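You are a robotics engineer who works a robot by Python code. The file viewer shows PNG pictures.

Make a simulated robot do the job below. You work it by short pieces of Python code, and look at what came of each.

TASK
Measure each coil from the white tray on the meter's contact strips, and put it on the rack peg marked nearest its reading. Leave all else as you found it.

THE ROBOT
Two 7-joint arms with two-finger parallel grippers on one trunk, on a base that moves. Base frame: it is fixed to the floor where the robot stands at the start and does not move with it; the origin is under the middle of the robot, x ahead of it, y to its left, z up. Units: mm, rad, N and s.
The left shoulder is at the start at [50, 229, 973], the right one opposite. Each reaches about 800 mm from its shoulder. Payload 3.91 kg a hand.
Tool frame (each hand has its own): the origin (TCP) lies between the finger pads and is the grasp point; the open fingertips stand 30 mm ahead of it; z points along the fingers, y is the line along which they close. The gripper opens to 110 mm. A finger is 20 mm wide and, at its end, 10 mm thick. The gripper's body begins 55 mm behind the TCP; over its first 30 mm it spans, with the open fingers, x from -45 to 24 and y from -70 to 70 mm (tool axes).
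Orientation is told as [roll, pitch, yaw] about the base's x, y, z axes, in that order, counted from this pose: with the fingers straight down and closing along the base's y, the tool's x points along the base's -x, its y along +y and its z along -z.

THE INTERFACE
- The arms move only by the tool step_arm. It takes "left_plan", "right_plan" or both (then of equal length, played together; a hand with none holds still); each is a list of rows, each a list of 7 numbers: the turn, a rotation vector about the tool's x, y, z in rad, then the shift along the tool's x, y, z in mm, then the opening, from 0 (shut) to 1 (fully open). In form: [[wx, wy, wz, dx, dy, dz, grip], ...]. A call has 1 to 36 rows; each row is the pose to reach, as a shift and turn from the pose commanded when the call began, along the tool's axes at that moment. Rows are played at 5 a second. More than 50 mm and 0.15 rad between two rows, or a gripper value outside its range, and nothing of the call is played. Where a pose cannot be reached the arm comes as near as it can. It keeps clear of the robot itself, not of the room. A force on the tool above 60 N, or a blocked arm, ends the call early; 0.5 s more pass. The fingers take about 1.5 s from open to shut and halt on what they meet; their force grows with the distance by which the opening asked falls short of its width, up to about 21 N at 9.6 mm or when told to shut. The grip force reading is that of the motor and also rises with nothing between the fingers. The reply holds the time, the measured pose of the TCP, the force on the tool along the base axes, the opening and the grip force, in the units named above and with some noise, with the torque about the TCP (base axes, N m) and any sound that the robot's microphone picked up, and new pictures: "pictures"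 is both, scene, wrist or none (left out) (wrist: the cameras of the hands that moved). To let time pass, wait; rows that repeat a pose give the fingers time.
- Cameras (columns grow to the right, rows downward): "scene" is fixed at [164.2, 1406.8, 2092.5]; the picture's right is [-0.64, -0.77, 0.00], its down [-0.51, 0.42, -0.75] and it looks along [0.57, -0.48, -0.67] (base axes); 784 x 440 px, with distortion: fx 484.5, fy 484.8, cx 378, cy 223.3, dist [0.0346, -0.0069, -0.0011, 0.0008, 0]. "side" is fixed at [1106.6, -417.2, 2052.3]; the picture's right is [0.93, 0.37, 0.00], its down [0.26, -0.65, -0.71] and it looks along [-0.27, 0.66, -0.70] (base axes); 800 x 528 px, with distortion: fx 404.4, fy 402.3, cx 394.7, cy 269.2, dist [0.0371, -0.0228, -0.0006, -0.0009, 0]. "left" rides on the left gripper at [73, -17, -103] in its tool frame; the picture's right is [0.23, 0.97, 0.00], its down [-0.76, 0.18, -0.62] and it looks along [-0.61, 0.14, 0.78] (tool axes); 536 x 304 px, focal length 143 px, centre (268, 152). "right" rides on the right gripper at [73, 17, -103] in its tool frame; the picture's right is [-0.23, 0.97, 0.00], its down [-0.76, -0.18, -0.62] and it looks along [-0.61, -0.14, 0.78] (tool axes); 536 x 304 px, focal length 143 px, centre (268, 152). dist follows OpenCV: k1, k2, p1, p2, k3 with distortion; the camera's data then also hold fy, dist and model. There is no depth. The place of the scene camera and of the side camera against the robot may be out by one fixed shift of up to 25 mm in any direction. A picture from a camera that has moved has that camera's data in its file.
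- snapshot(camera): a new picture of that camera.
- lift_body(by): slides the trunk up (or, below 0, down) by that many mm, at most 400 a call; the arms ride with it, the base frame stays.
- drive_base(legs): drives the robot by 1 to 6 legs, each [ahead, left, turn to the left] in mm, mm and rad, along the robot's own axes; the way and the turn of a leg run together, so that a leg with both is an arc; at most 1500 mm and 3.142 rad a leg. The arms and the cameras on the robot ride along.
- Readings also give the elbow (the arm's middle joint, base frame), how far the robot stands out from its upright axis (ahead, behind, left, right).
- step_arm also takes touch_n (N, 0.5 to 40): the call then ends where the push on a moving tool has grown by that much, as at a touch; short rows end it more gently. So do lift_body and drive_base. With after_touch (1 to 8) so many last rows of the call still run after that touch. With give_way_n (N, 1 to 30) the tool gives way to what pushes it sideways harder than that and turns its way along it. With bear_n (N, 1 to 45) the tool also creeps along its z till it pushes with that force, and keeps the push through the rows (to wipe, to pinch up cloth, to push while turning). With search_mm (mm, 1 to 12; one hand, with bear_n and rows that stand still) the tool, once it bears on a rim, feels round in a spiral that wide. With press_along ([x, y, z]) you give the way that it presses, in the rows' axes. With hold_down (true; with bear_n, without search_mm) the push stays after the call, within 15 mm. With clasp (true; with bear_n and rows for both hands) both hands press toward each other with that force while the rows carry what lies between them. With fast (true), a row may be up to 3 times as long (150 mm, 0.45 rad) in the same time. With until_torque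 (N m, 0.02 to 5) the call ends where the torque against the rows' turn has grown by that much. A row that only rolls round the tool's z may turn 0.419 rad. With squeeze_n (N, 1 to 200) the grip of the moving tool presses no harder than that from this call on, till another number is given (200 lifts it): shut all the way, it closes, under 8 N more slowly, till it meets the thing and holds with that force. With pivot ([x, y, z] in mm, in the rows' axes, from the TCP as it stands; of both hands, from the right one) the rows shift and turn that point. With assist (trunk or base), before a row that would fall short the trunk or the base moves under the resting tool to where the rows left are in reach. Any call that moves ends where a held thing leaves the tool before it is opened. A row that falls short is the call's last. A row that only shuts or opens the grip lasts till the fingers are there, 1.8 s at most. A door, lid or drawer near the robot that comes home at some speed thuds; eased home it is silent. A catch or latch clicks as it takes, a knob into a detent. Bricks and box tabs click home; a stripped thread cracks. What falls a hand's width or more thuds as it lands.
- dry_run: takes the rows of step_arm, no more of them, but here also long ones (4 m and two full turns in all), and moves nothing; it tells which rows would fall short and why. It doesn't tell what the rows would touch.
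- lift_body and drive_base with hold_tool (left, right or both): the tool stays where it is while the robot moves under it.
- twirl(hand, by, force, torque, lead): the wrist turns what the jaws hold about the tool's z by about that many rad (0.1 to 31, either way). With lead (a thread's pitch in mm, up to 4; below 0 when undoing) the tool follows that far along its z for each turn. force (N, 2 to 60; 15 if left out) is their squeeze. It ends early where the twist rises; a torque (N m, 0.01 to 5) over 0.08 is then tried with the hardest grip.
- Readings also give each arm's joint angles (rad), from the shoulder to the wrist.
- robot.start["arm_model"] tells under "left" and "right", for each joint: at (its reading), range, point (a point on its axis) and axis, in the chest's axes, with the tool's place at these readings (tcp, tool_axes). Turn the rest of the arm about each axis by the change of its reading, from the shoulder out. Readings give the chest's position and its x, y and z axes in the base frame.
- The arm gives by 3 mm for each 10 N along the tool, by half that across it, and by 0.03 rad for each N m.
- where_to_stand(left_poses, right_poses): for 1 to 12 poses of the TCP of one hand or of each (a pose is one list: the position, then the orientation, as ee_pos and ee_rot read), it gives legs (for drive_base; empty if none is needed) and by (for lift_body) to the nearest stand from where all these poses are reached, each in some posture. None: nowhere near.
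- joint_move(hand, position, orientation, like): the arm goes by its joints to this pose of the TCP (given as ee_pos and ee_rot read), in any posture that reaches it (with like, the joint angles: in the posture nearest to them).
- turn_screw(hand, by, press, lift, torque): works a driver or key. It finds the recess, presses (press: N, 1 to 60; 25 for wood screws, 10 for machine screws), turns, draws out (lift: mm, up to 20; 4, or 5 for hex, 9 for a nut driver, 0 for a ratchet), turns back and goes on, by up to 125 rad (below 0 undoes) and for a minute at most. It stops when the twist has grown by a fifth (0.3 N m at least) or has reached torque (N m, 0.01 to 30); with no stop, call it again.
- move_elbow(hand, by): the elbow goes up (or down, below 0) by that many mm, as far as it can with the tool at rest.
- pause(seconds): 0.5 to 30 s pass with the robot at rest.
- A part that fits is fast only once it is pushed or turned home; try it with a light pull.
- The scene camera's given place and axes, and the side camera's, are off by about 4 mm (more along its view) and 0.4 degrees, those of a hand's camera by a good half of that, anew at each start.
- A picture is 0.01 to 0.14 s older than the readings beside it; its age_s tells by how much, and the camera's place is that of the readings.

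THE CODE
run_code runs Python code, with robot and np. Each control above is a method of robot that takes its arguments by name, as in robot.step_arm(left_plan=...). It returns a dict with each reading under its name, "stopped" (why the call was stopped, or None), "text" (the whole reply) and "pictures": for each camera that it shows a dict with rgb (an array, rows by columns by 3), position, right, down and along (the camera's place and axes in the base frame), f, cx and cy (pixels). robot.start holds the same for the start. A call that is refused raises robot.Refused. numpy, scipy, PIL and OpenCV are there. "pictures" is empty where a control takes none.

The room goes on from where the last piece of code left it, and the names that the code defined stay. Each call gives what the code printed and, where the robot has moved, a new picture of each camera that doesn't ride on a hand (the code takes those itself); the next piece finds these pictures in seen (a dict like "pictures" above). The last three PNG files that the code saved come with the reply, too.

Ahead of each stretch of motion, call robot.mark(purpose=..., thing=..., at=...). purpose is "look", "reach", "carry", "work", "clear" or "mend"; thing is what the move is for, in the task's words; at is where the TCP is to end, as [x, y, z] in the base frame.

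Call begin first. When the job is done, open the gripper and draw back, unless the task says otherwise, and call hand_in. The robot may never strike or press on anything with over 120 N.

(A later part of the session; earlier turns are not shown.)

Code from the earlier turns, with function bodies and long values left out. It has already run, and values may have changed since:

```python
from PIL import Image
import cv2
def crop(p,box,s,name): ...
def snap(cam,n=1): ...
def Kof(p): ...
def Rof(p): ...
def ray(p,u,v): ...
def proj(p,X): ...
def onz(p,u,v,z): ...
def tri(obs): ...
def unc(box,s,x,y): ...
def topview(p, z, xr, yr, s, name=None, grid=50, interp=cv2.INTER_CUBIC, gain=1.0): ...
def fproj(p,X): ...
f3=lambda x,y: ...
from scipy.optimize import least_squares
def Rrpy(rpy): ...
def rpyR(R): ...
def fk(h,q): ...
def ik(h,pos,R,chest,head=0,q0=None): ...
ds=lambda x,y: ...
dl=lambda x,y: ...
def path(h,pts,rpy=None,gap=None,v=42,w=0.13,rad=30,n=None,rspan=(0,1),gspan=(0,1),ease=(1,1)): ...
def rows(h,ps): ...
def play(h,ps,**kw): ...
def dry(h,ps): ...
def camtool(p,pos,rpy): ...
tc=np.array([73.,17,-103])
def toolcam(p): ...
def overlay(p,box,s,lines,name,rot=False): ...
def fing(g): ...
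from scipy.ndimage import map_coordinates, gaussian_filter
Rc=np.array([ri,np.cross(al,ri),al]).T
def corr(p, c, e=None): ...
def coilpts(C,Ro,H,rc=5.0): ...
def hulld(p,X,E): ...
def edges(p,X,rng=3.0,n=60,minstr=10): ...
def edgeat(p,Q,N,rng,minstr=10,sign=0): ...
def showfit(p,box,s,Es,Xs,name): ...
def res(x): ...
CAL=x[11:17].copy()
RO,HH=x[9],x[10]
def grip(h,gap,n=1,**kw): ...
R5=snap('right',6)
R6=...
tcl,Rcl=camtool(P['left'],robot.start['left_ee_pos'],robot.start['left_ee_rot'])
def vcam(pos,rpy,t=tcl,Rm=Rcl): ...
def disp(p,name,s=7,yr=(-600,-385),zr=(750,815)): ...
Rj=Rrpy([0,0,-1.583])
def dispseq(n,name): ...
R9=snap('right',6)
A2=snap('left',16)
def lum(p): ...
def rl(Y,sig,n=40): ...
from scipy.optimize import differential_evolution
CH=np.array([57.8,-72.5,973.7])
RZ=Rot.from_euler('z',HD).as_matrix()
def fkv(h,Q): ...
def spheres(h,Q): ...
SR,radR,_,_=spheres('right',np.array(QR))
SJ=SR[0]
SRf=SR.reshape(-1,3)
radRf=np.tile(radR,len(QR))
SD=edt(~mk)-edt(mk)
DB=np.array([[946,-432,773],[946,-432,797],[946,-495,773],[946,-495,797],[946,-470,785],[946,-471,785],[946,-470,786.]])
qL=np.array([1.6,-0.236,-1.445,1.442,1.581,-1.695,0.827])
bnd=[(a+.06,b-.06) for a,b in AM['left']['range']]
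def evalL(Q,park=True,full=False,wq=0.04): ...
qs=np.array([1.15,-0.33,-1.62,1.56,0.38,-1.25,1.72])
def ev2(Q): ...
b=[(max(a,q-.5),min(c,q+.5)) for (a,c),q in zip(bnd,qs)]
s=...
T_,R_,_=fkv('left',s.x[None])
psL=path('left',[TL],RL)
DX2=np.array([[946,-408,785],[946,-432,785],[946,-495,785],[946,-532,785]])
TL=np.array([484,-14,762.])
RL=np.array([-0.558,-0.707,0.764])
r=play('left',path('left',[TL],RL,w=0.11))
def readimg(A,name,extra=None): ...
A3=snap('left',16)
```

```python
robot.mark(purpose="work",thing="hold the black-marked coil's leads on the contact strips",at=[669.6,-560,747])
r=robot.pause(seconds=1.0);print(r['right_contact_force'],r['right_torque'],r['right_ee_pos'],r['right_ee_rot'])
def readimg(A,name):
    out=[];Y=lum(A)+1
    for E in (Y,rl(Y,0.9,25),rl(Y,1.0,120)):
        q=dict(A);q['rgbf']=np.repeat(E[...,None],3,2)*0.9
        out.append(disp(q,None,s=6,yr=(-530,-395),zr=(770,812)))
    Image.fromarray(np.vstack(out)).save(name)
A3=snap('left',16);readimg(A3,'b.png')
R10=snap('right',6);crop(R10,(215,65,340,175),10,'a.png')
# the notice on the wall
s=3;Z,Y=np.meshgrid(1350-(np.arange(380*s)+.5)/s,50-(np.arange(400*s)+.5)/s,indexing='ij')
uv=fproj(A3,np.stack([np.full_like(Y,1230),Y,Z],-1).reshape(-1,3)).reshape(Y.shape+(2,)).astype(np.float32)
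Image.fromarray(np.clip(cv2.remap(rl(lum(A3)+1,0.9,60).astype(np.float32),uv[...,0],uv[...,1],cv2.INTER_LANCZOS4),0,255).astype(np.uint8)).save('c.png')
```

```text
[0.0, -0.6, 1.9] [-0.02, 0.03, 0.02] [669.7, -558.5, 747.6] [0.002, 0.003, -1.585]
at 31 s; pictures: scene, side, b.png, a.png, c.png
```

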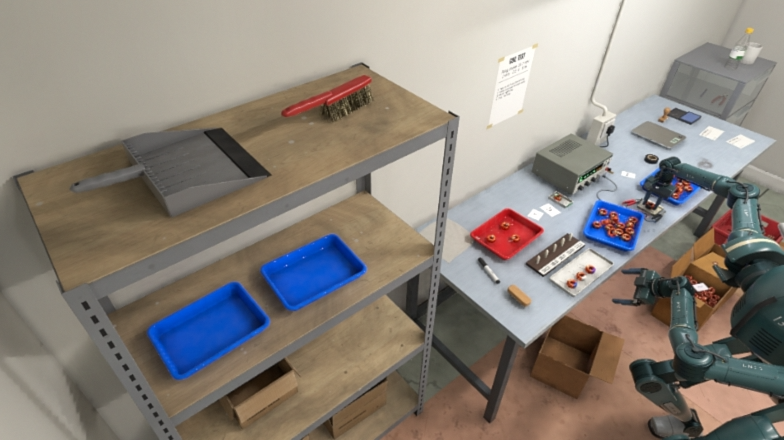

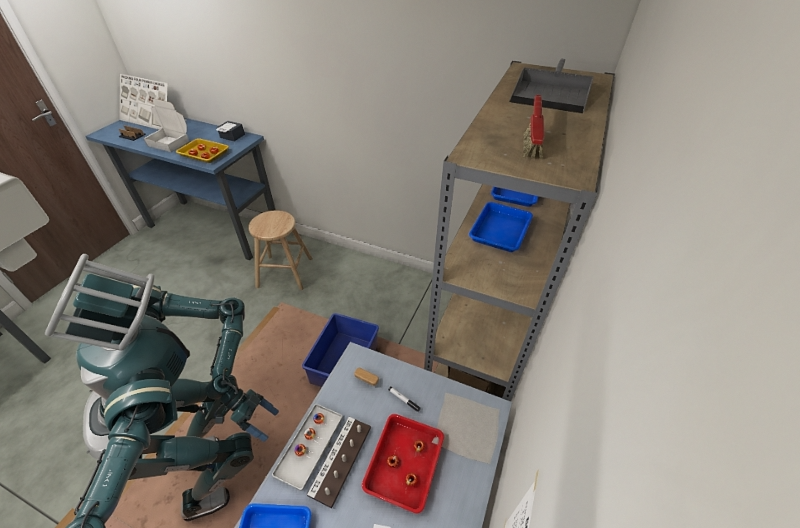

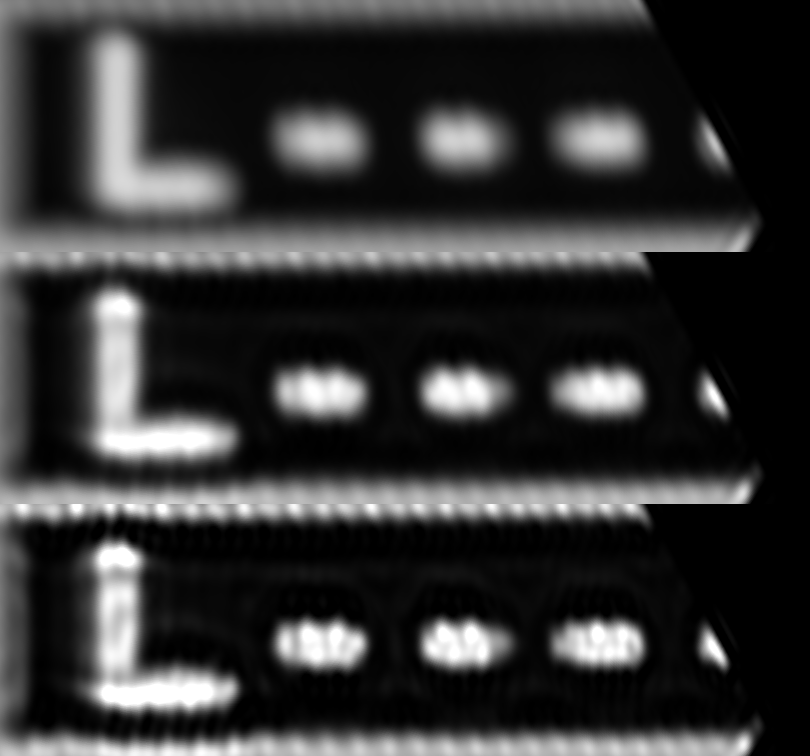

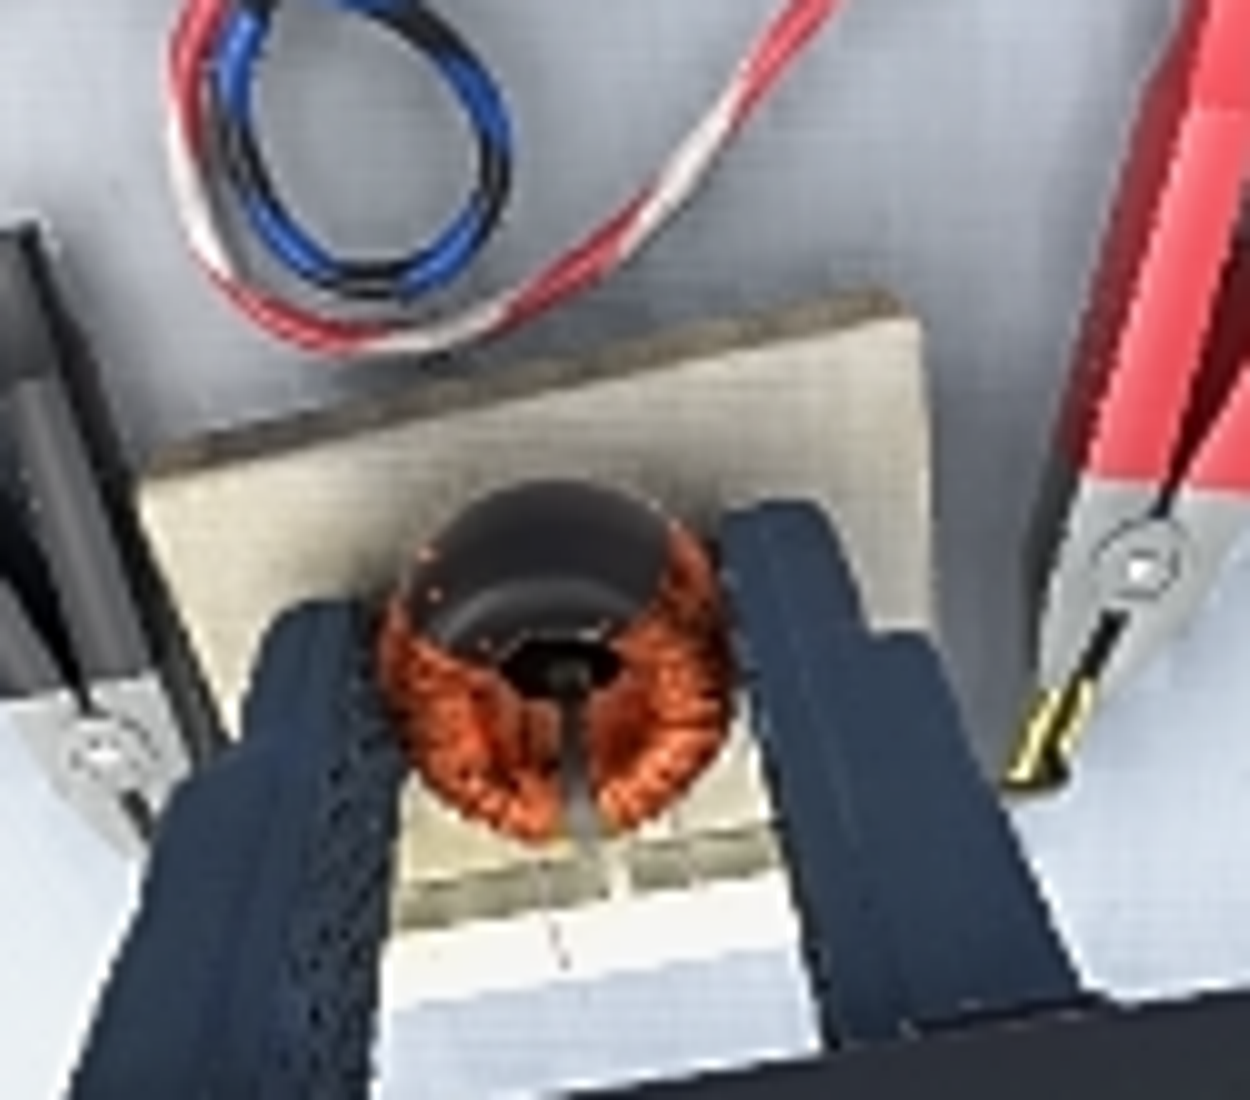

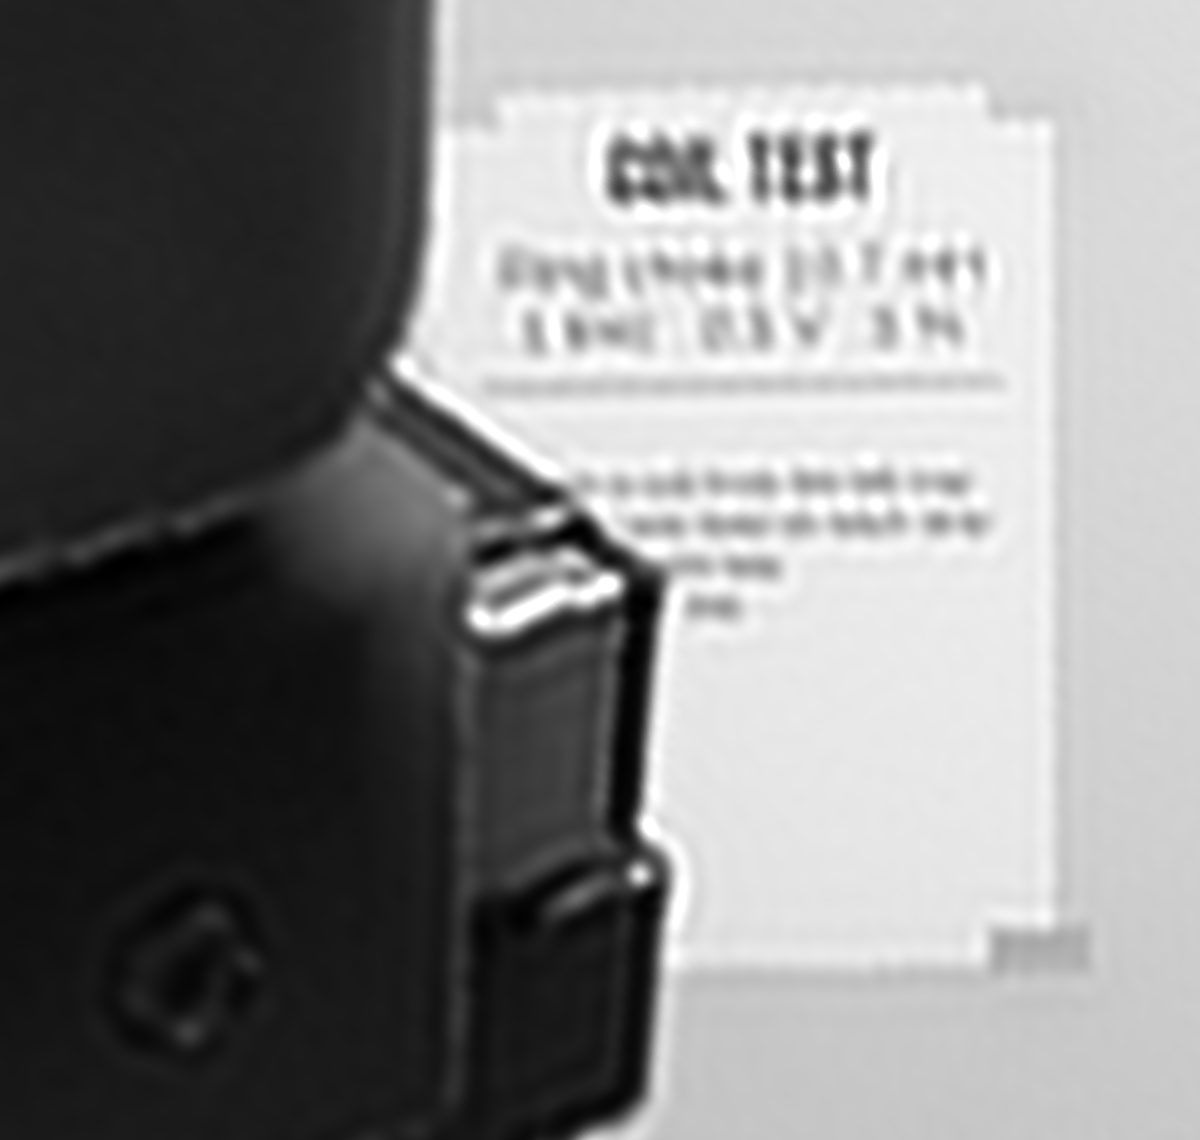

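```python
ps=[[np.array([669.6,-560.5,z]),Rj,0] for z in (746.0,)*6]
r=play('right',ps)
A3=snap('left',16);readimg(A3,'b.png')
Image.fromarray(A3['rgb']).crop((0,0,90,70)).rotate(180).resize((900,700),Image.LANCZOS).save('c.png')
```

```text
cmd [ 669.6 -560.5  746. ] | ee_pos=[669.6, -558.5, 747.6] ee_rot=[0.003, 0.002, -1.581] contact_force=[1.8, 0.8, 4.2] torque=[-0.03, 0.0, 0.01] finger_gap=35.8 gripper_force=12.2 joint angles=[1.398, 2.061, -1.703, 1.007, -1.342, 1.374, -1.801] chest [57.6, -72.6, 974.0] t 31.9
["right joints allow a turn about the tool's z of: [4.887, -1.222]"]
at 32 s; pictures: scene, side, b.png, c.png
```

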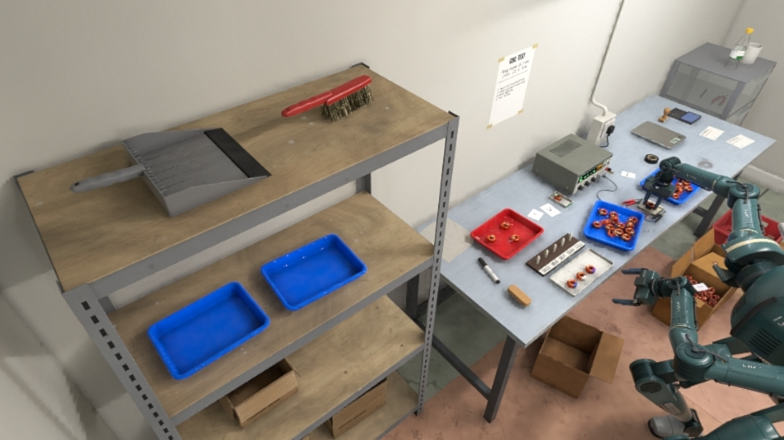

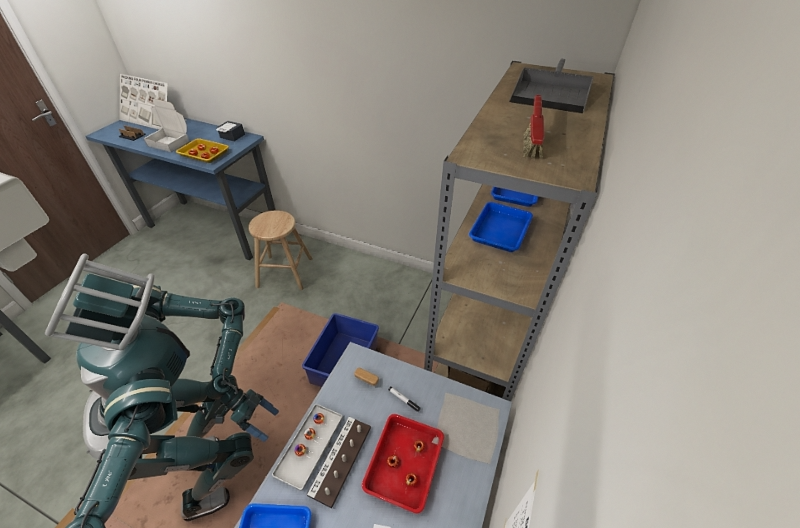

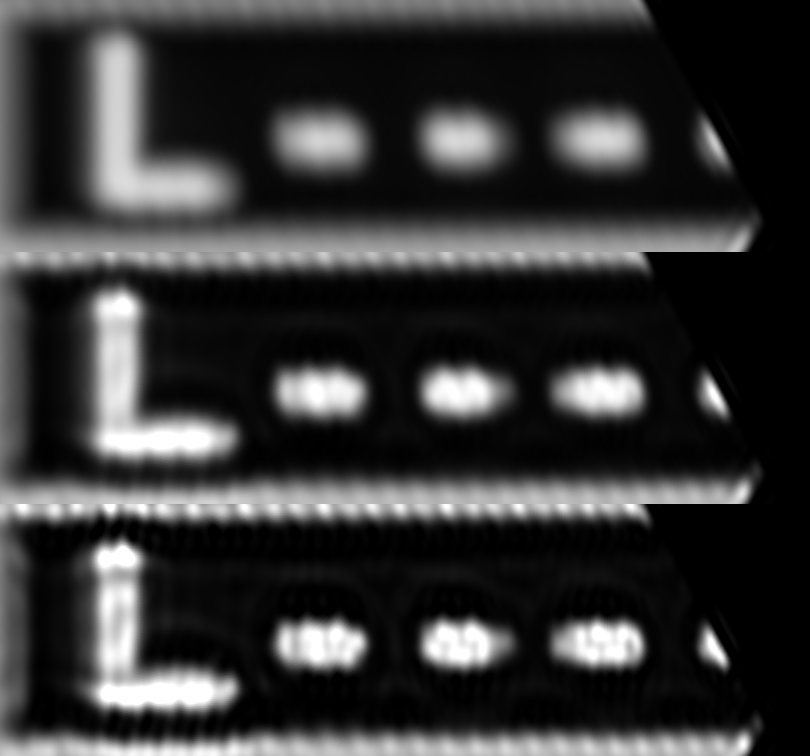

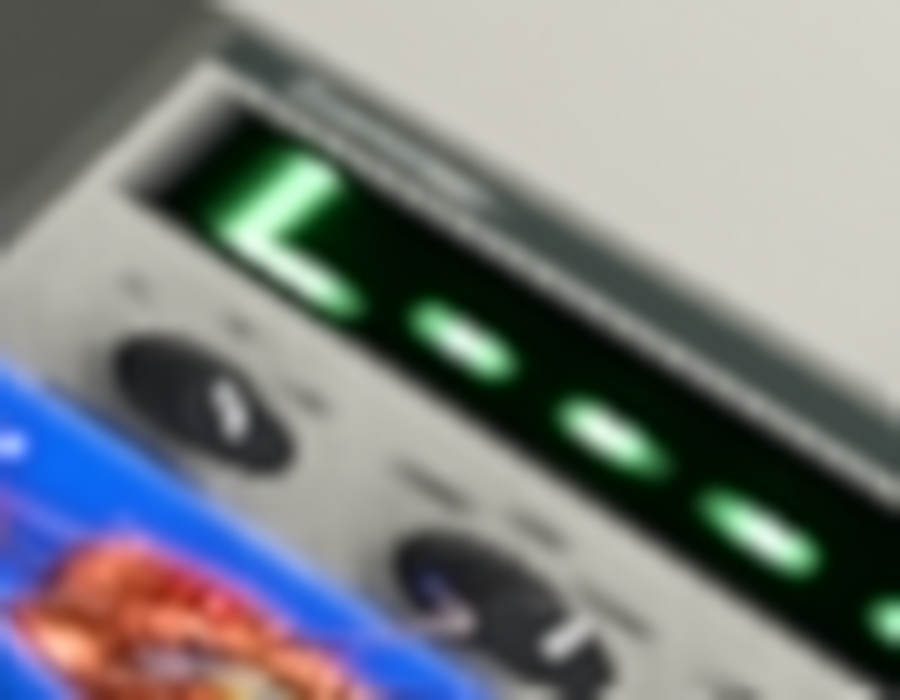

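```python
Rj2=Rrpy([0,0.035,-1.583])
ps=[[np.array([669.6,-561.1,746.3]),Rrpy([0,0.018,-1.583]),0]]+[[np.array([669.6,-561.7,746.6]),Rj2,0]]*6
r=play('right',ps)
A3=snap('left',16);readimg(A3,'b.png')
Image.fromarray(A3['rgb']).crop((0,0,90,70)).rotate(180).resize((900,700),Image.LANCZOS).save('c.png')
R11=snap('right',6);crop(R11,(215,65,340,175),8,'a.png')
```

```text
cmd [ 669.6 -561.7  746.6] | ee_pos=[669.9, -561.5, 749.0] ee_rot=[0.001, 0.033, -1.582] contact_force=[1.1, 0.3, 2.8] torque=[-0.03, -0.05, 0.02] finger_gap=35.8 gripper_force=12.2 joint angles=[1.415, 2.054, -1.71, 0.969, -1.316, 1.393, -1.836] chest [57.7, -72.8, 974.0] t 33.4
["right joints allow a turn about the tool's z of: [5.411, -1.047]"]
at 33 s; pictures: scene, side, b.png, c.png, a.png
```

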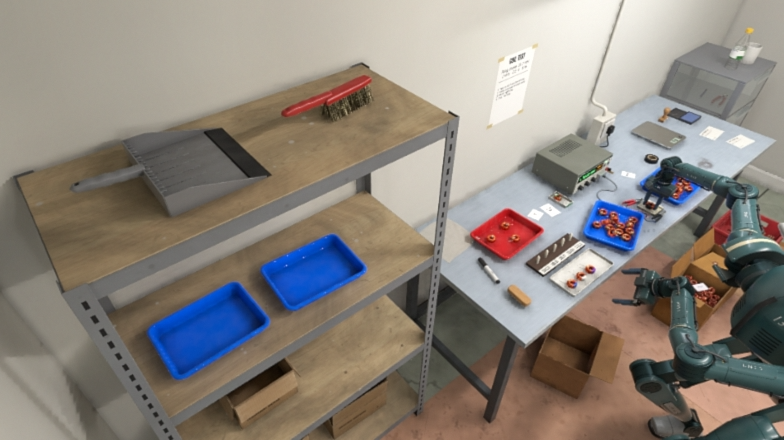

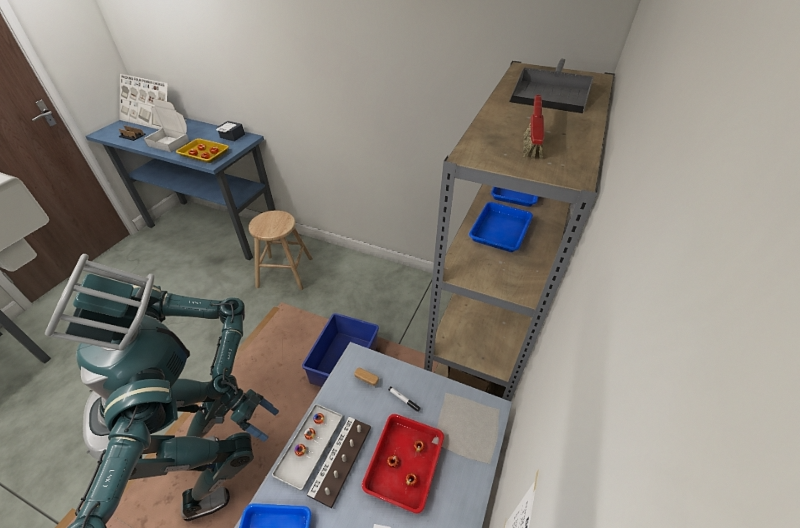

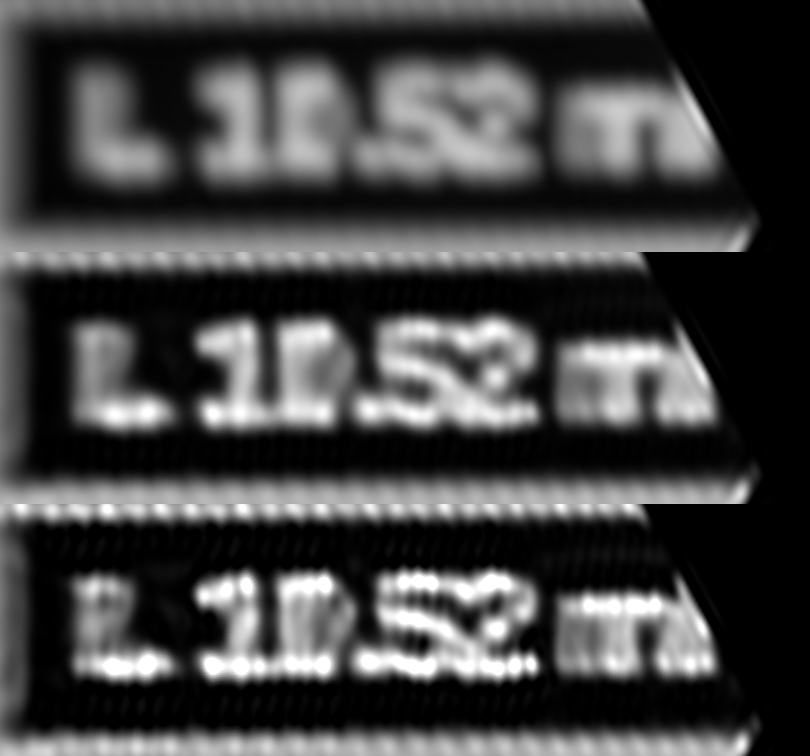

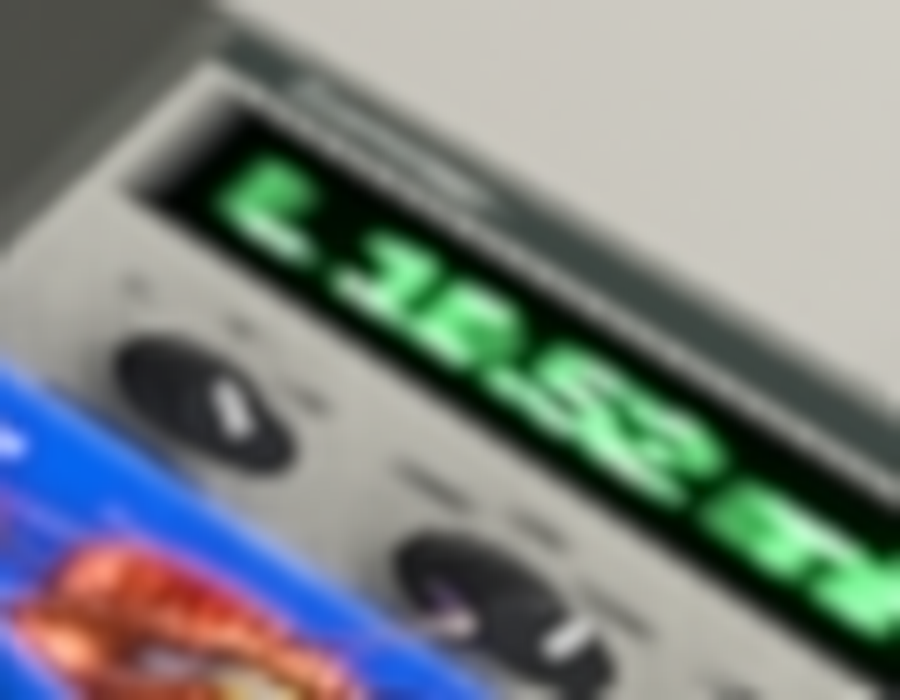

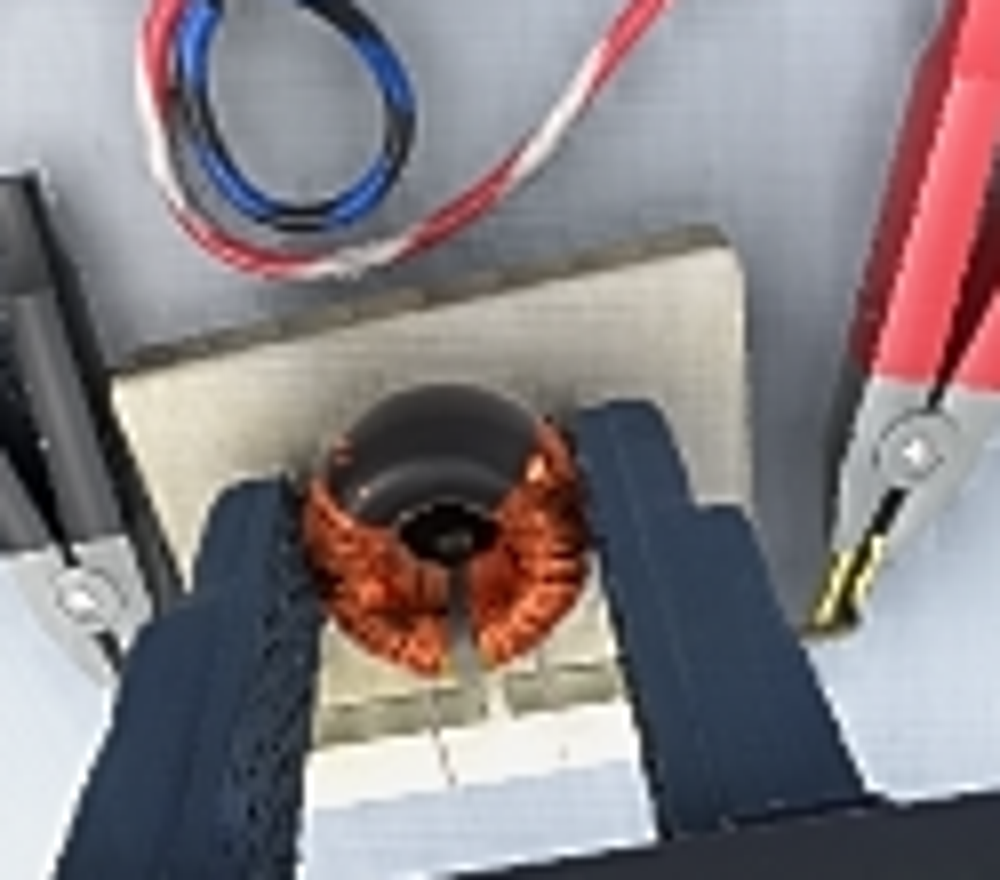

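```python
READ={'black':A3}
ps=path('right',[[669.6,-560,820],[772,36,820],[772,36,802]],[0,0,-0.02],v=46,rspan=(0.07,0.95))
print(len(ps));dry('right',ps)
robot.mark(purpose="carry",thing="black-marked coil to the rack peg marked 10.5",at=[772,36,749])
r=play('right',ps)
R12=snap('right',8);L12=snap('left',8)
crop(R12,(0,0,536,304),3,'a.png');topview(corr(R12,CAL),715,(690,860),(-160,140),5,'b.png',grid=10)
Image.fromarray(L12['rgb']).crop((170,80,310,180)).rotate(180).resize((1400,1000),Image.BICUBIC).save('c.png')
```

```text
18
every row is in reach
cmd [772.  36. 802.] | ee_pos=[771.9, 37.2, 801.3] ee_rot=[0.004, -0.001, -0.019] contact_force=[0.0, 0.1, 0.3] torque=[-0.02, -0.01, 0.0] finger_gap=35.8 gripper_force=11.9 joint angles=[1.419, 0.883, -1.187, 0.974, -1.799, 1.731, -2.229] chest [57.9, -72.9, 973.6] t 37.4
["right joints allow a turn about the tool's z of: [5.236, -0.698]"]
at 37 s; pictures: scene, side, a.png, b.png, c.png
```

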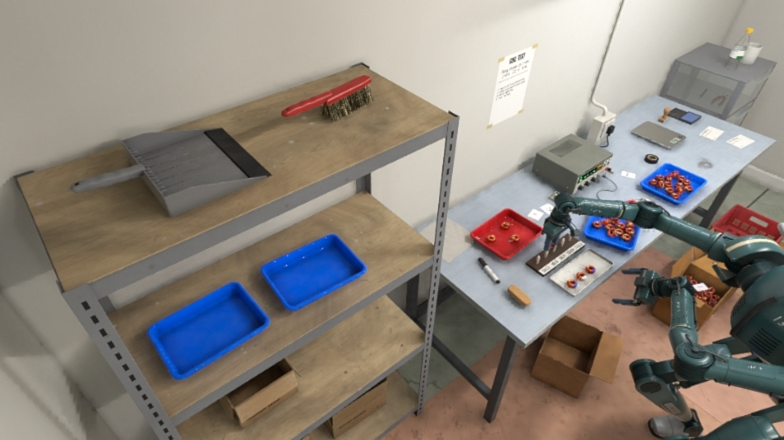

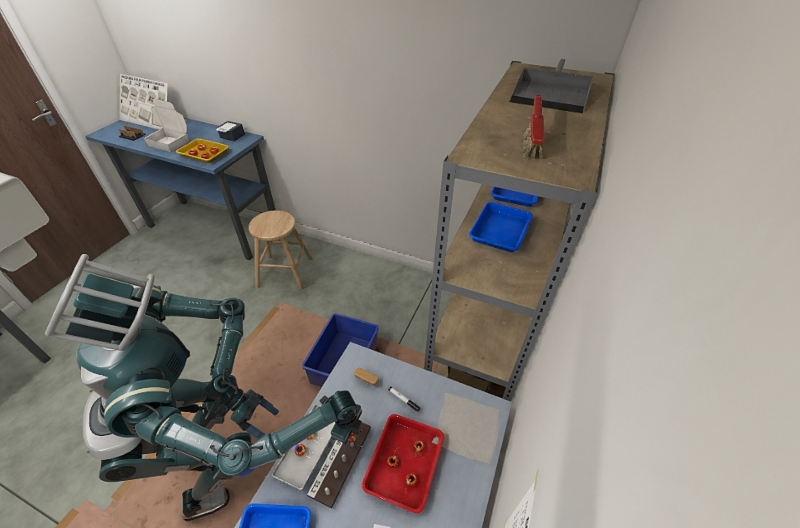

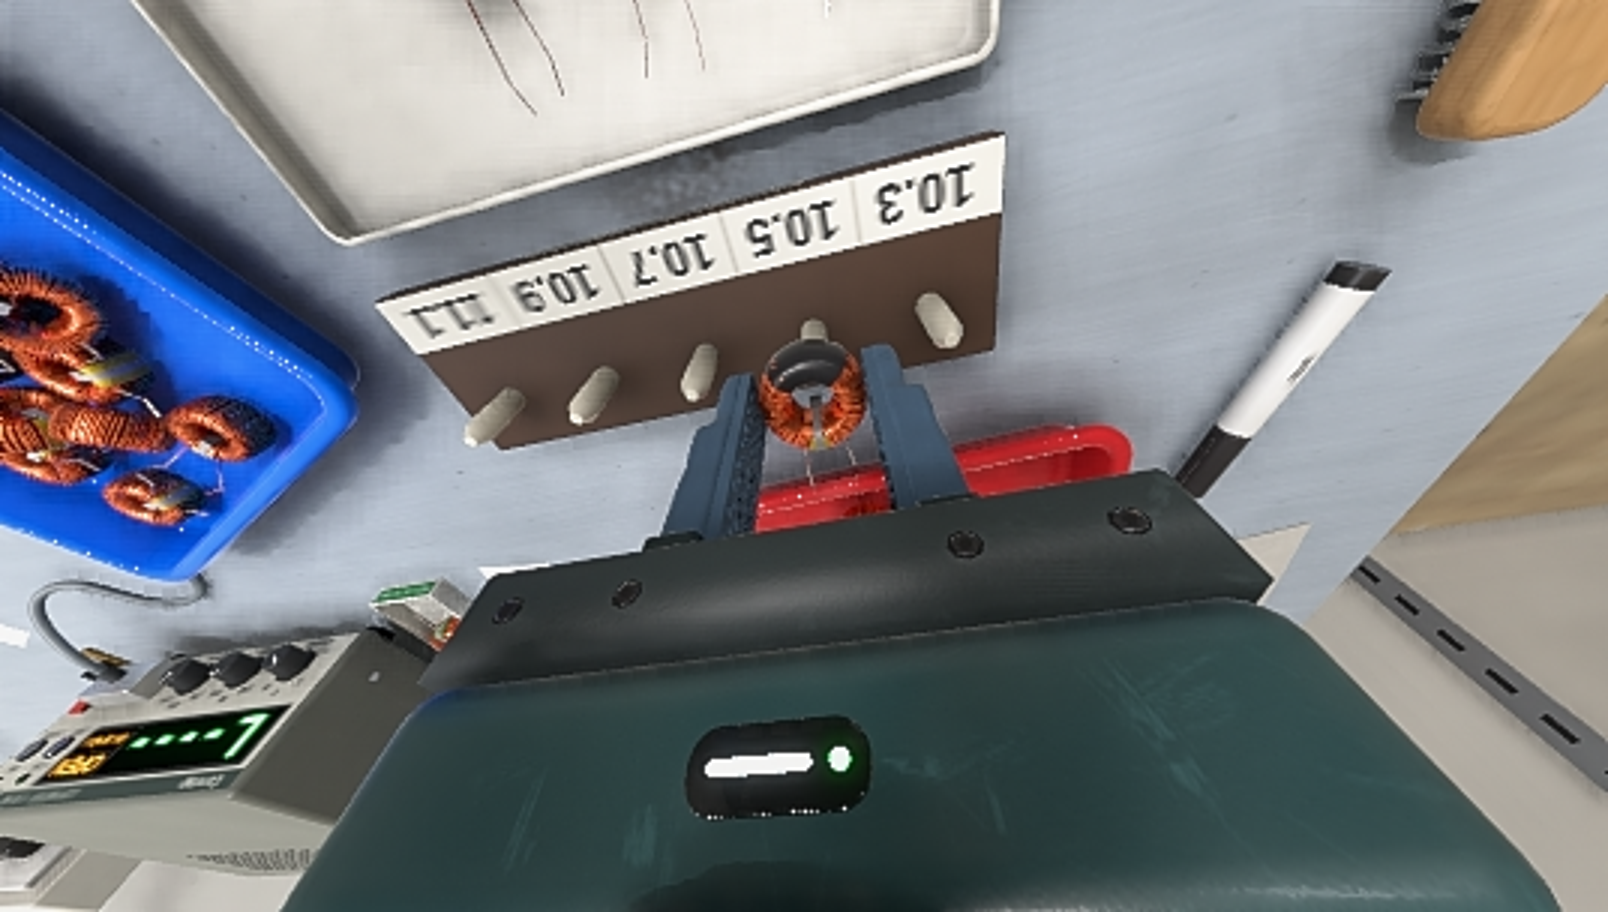

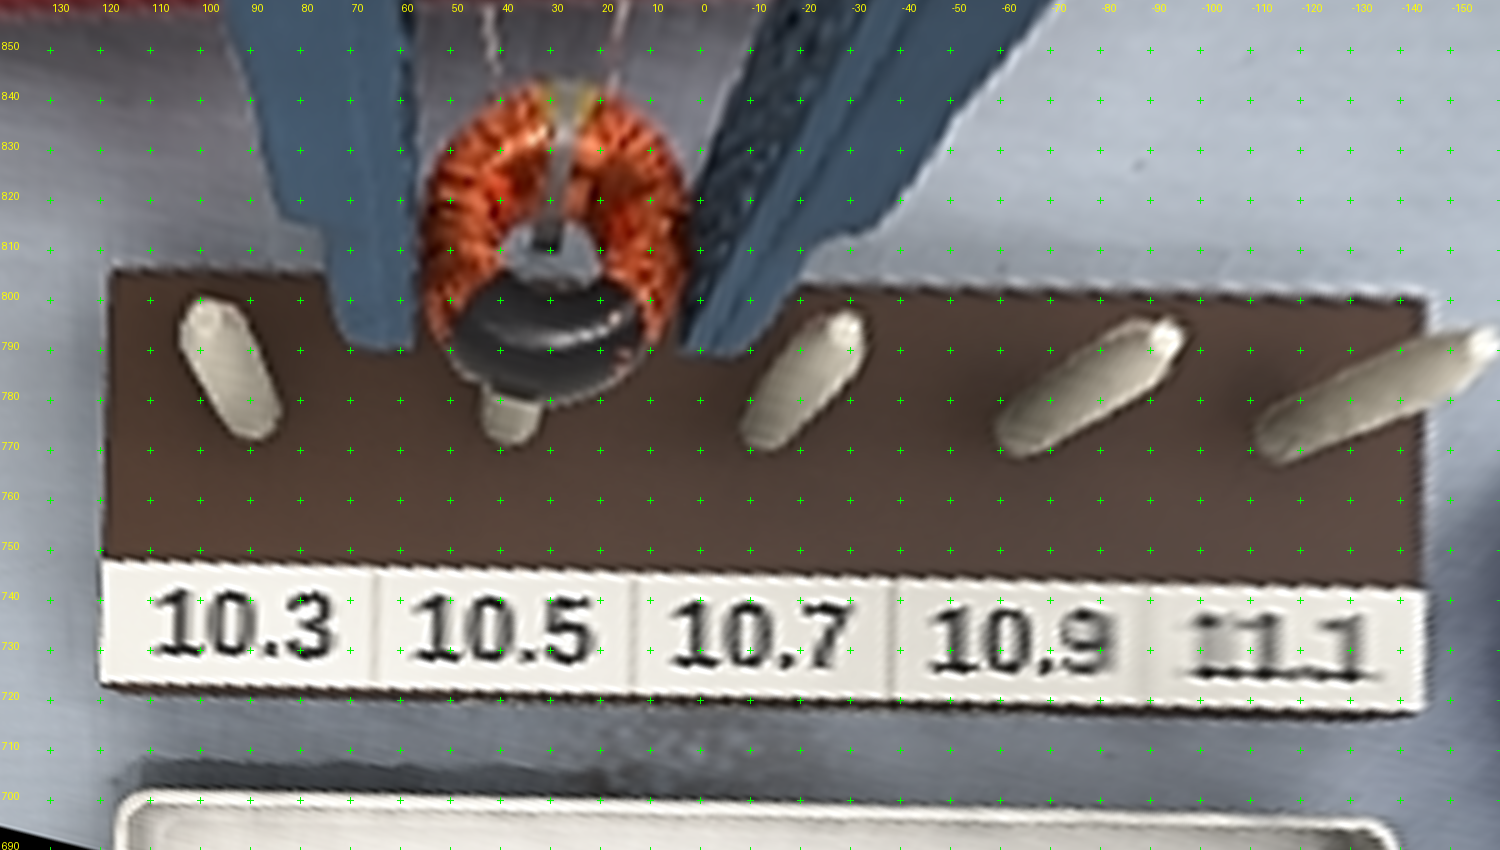

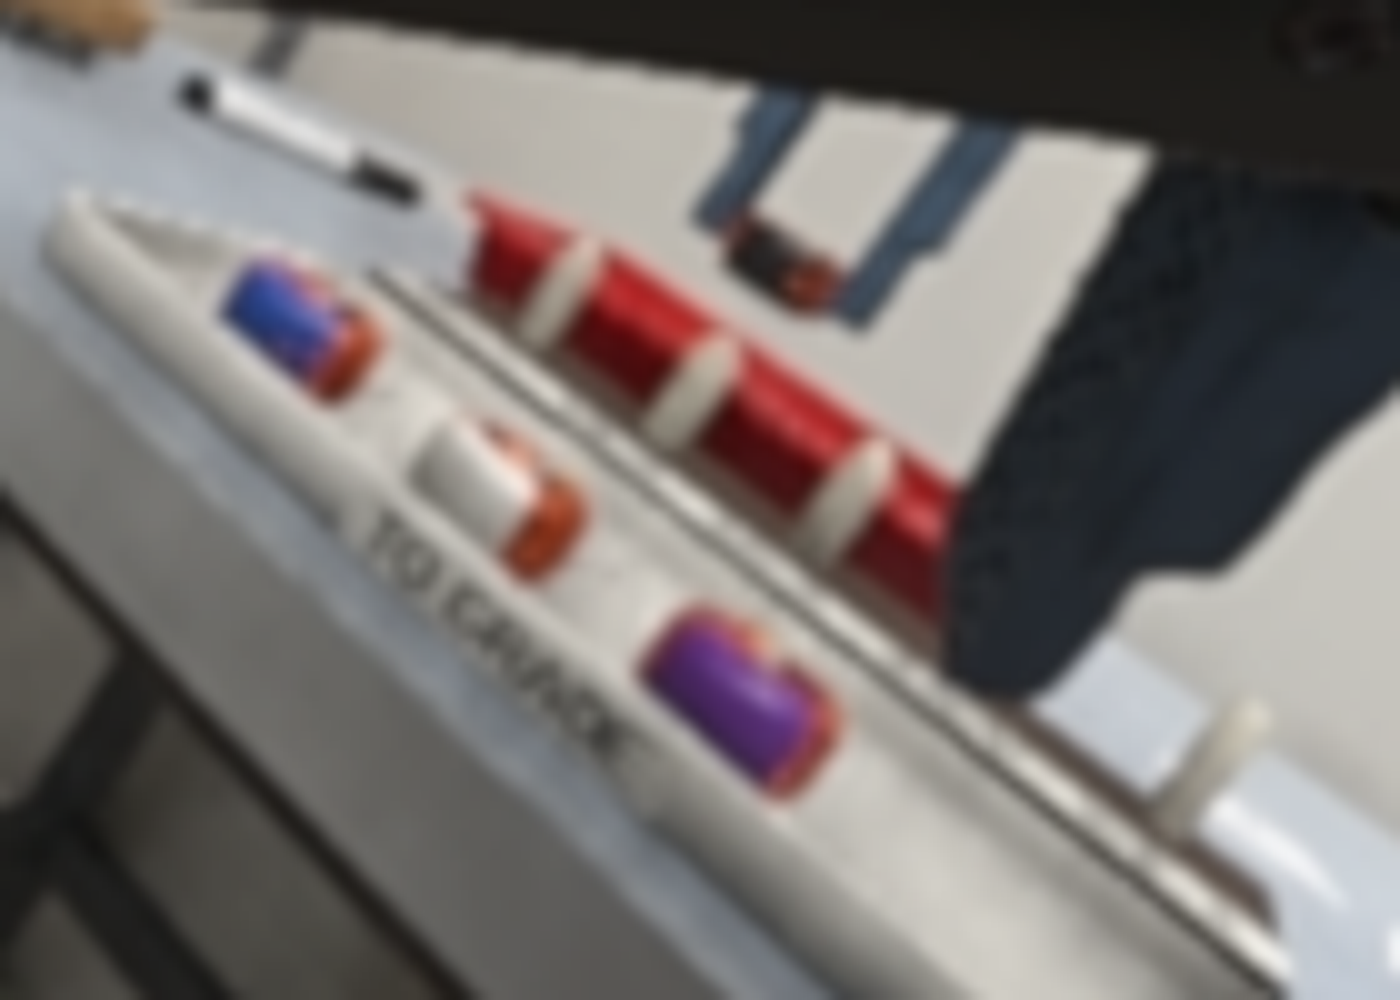

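```python
def pegpts(x,y,z0,H=37,rb=5.0,rt=2.3,ht=9):
    th=np.linspace(0,2*np.pi,36,endpoint=False)
    return np.vstack([np.c_[x+r_*np.cos(th),y+r_*np.sin(th),np.full(36,z)] for r_,z in ((rb,z0),(rb,z0+H-ht),(rt,z0+H))])
def pegxy(x0,y0,a,i,sp=51.4): return x0+np.sin(a)*sp*i,y0-np.cos(a)*sp*i
def heldcoil(p,tcp,dz=23.8,name=None):
    C=np.array(tcp,float)-[0,0,dz]
    for it in range(2):
        E=edges(p,coilpts(C,RO,HH),rng=2.0,minstr=40)
        s=least_squares(lambda x:hulld(p,coilpts([x[0],x[1],C[2]],RO,HH),E),C[:2],loss='cauchy',f_scale=.4);C[:2]=s.x
    return C,E
def fitpegs(p,idx,x0,shape=None):
    x=np.array(x0,float)
    for it in range(2):
        mk_=lambda x,i:pegpts(*pegxy(x[0],x[1],x[2],i),x[3],x[4],x[5],x[6],x[7])
        Es=[edges(p,mk_(x,i),rng=2.0,n=40,minstr=40) for i in idx]
        f=lambda x:np.concatenate([hulld(p,mk_(x,i),E) for i,E in zip(idx,Es)]+[(x[4:]-np.array(x0[4:]))*(0.3 if shape is None else 5),[(x[3]-x0[3])*(0.1 if shape is None else 1.5),(x[2]-x0[2])*(1 if shape is None else 300)]])
        x=least_squares(f,x,loss='soft_l1',f_scale=.4).x
    return x,Es,[mk_(x,i) for i in range(5)]
p=corr(R12,CAL)
PX,Es,Xs=fitpegs(p,[0,2,3],[777.2,89.5,-0.022,715,37,5,2.3,9]);print(PX,[np.round(pegxy(*PX[:3],i),1).tolist() for i in range(5)])
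C,E=heldcoil(p,r['right_ee_pos']);print(C,r['right_ee_pos'])
showfit(p,(145,85,335,165),8,Es+[E],Xs+[coilpts(C,RO,HH)],'a.png')
for Q in (R5,R6,R9,R11,R12): print(heldcoil(corr(toolcam(Q),CAL),[0,0,0])[0])
```

```text
[777.77  89.68  -0.02 715.95  37.03   5.82   2.17   7.39] [[777.8, 89.7], [776.6, 38.3], [775.5, -13.1], [774.4, -64.5], [773.3, -115.9]]
[772.94  37.23 777.5 ] [771.9, 37.2, 801.3]
[ -0.08   0.61 -23.8 ]
[ -0.23   0.63 -23.8 ]
[ -0.07   0.54 -23.8 ]
[ -0.02   0.63 -23.8 ]
[ -0.28   0.71 -23.8 ]
at 37 s; pictures: a.png
```

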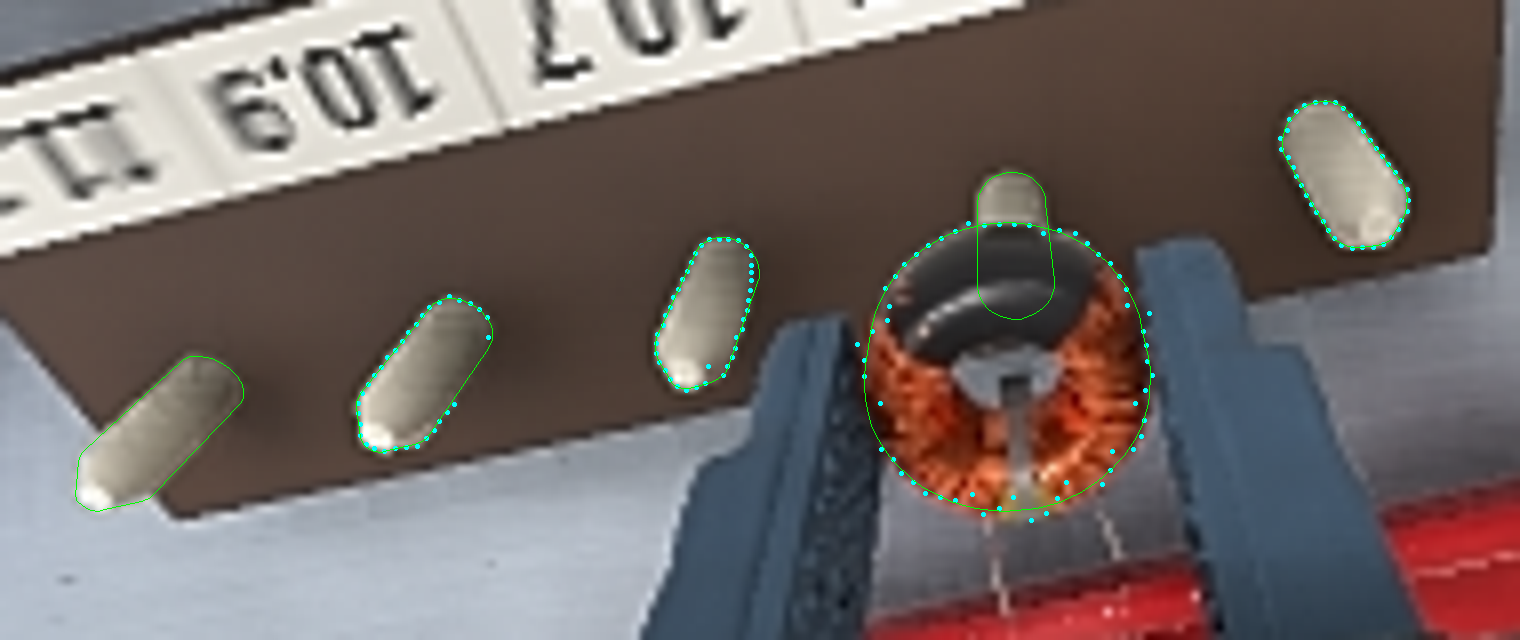

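```python
robot.mark(purpose="carry",thing="black-marked coil onto the rack peg marked 10.5",at=[775.7,37.1,749])
ps=path('right',[[775.7,37.1,792],[775.7,37.1,784]],v=7,rad=4)
r=play('right',ps,touch_n=4)
def pegoff(i,idx,name='a.png',n=6):
    Q=snap('right',n);p=corr(Q,CAL)
    tcp=Q['position']-Rof(Q)@Rc.T@tc
    X,Es,Xs=fitpegs(p,idx,PX,shape=True);C,E=heldcoil(p,tcp,DZ)
    showfit(p,(100,70,460,180),4.4,Es+[E],Xs+[coilpts(C,RO,HH)],name)
    d=np.array(pegxy(*X[:3],i))-C[:2];print('tcp',tcp,'pegs',X[:4],'coil',C,'offset',d);return d,Q
DZ=23.8
d,R13=pegoff(1,[0,2,3])
crop(R13,(235,95,310,165),14,'b.png')
```

```text
cmd [775.7  37.1 784. ] | ee_pos=[776.3, 37.5, 784.7] ee_rot=[0.004, 0.001, -0.019] contact_force=[-0.1, -0.9, 0.0] torque=[0.02, 0.0, 0.0] finger_gap=35.8 gripper_force=11.6 joint angles=[1.393, 0.873, -1.192, 0.946, -1.803, 1.695, -2.244] chest [57.9, -72.9, 973.6] t 38.7
["right joints allow a turn about the tool's z of: [5.236, -0.698]"]
tcp [776.56  37.67 785.23] pegs [777.58  89.65  -0.02 716.59] coil [776.09  38.47 761.43] offset [ 0.39 -0.21]
at 39 s; pictures: scene, side, a.png, b.png
```

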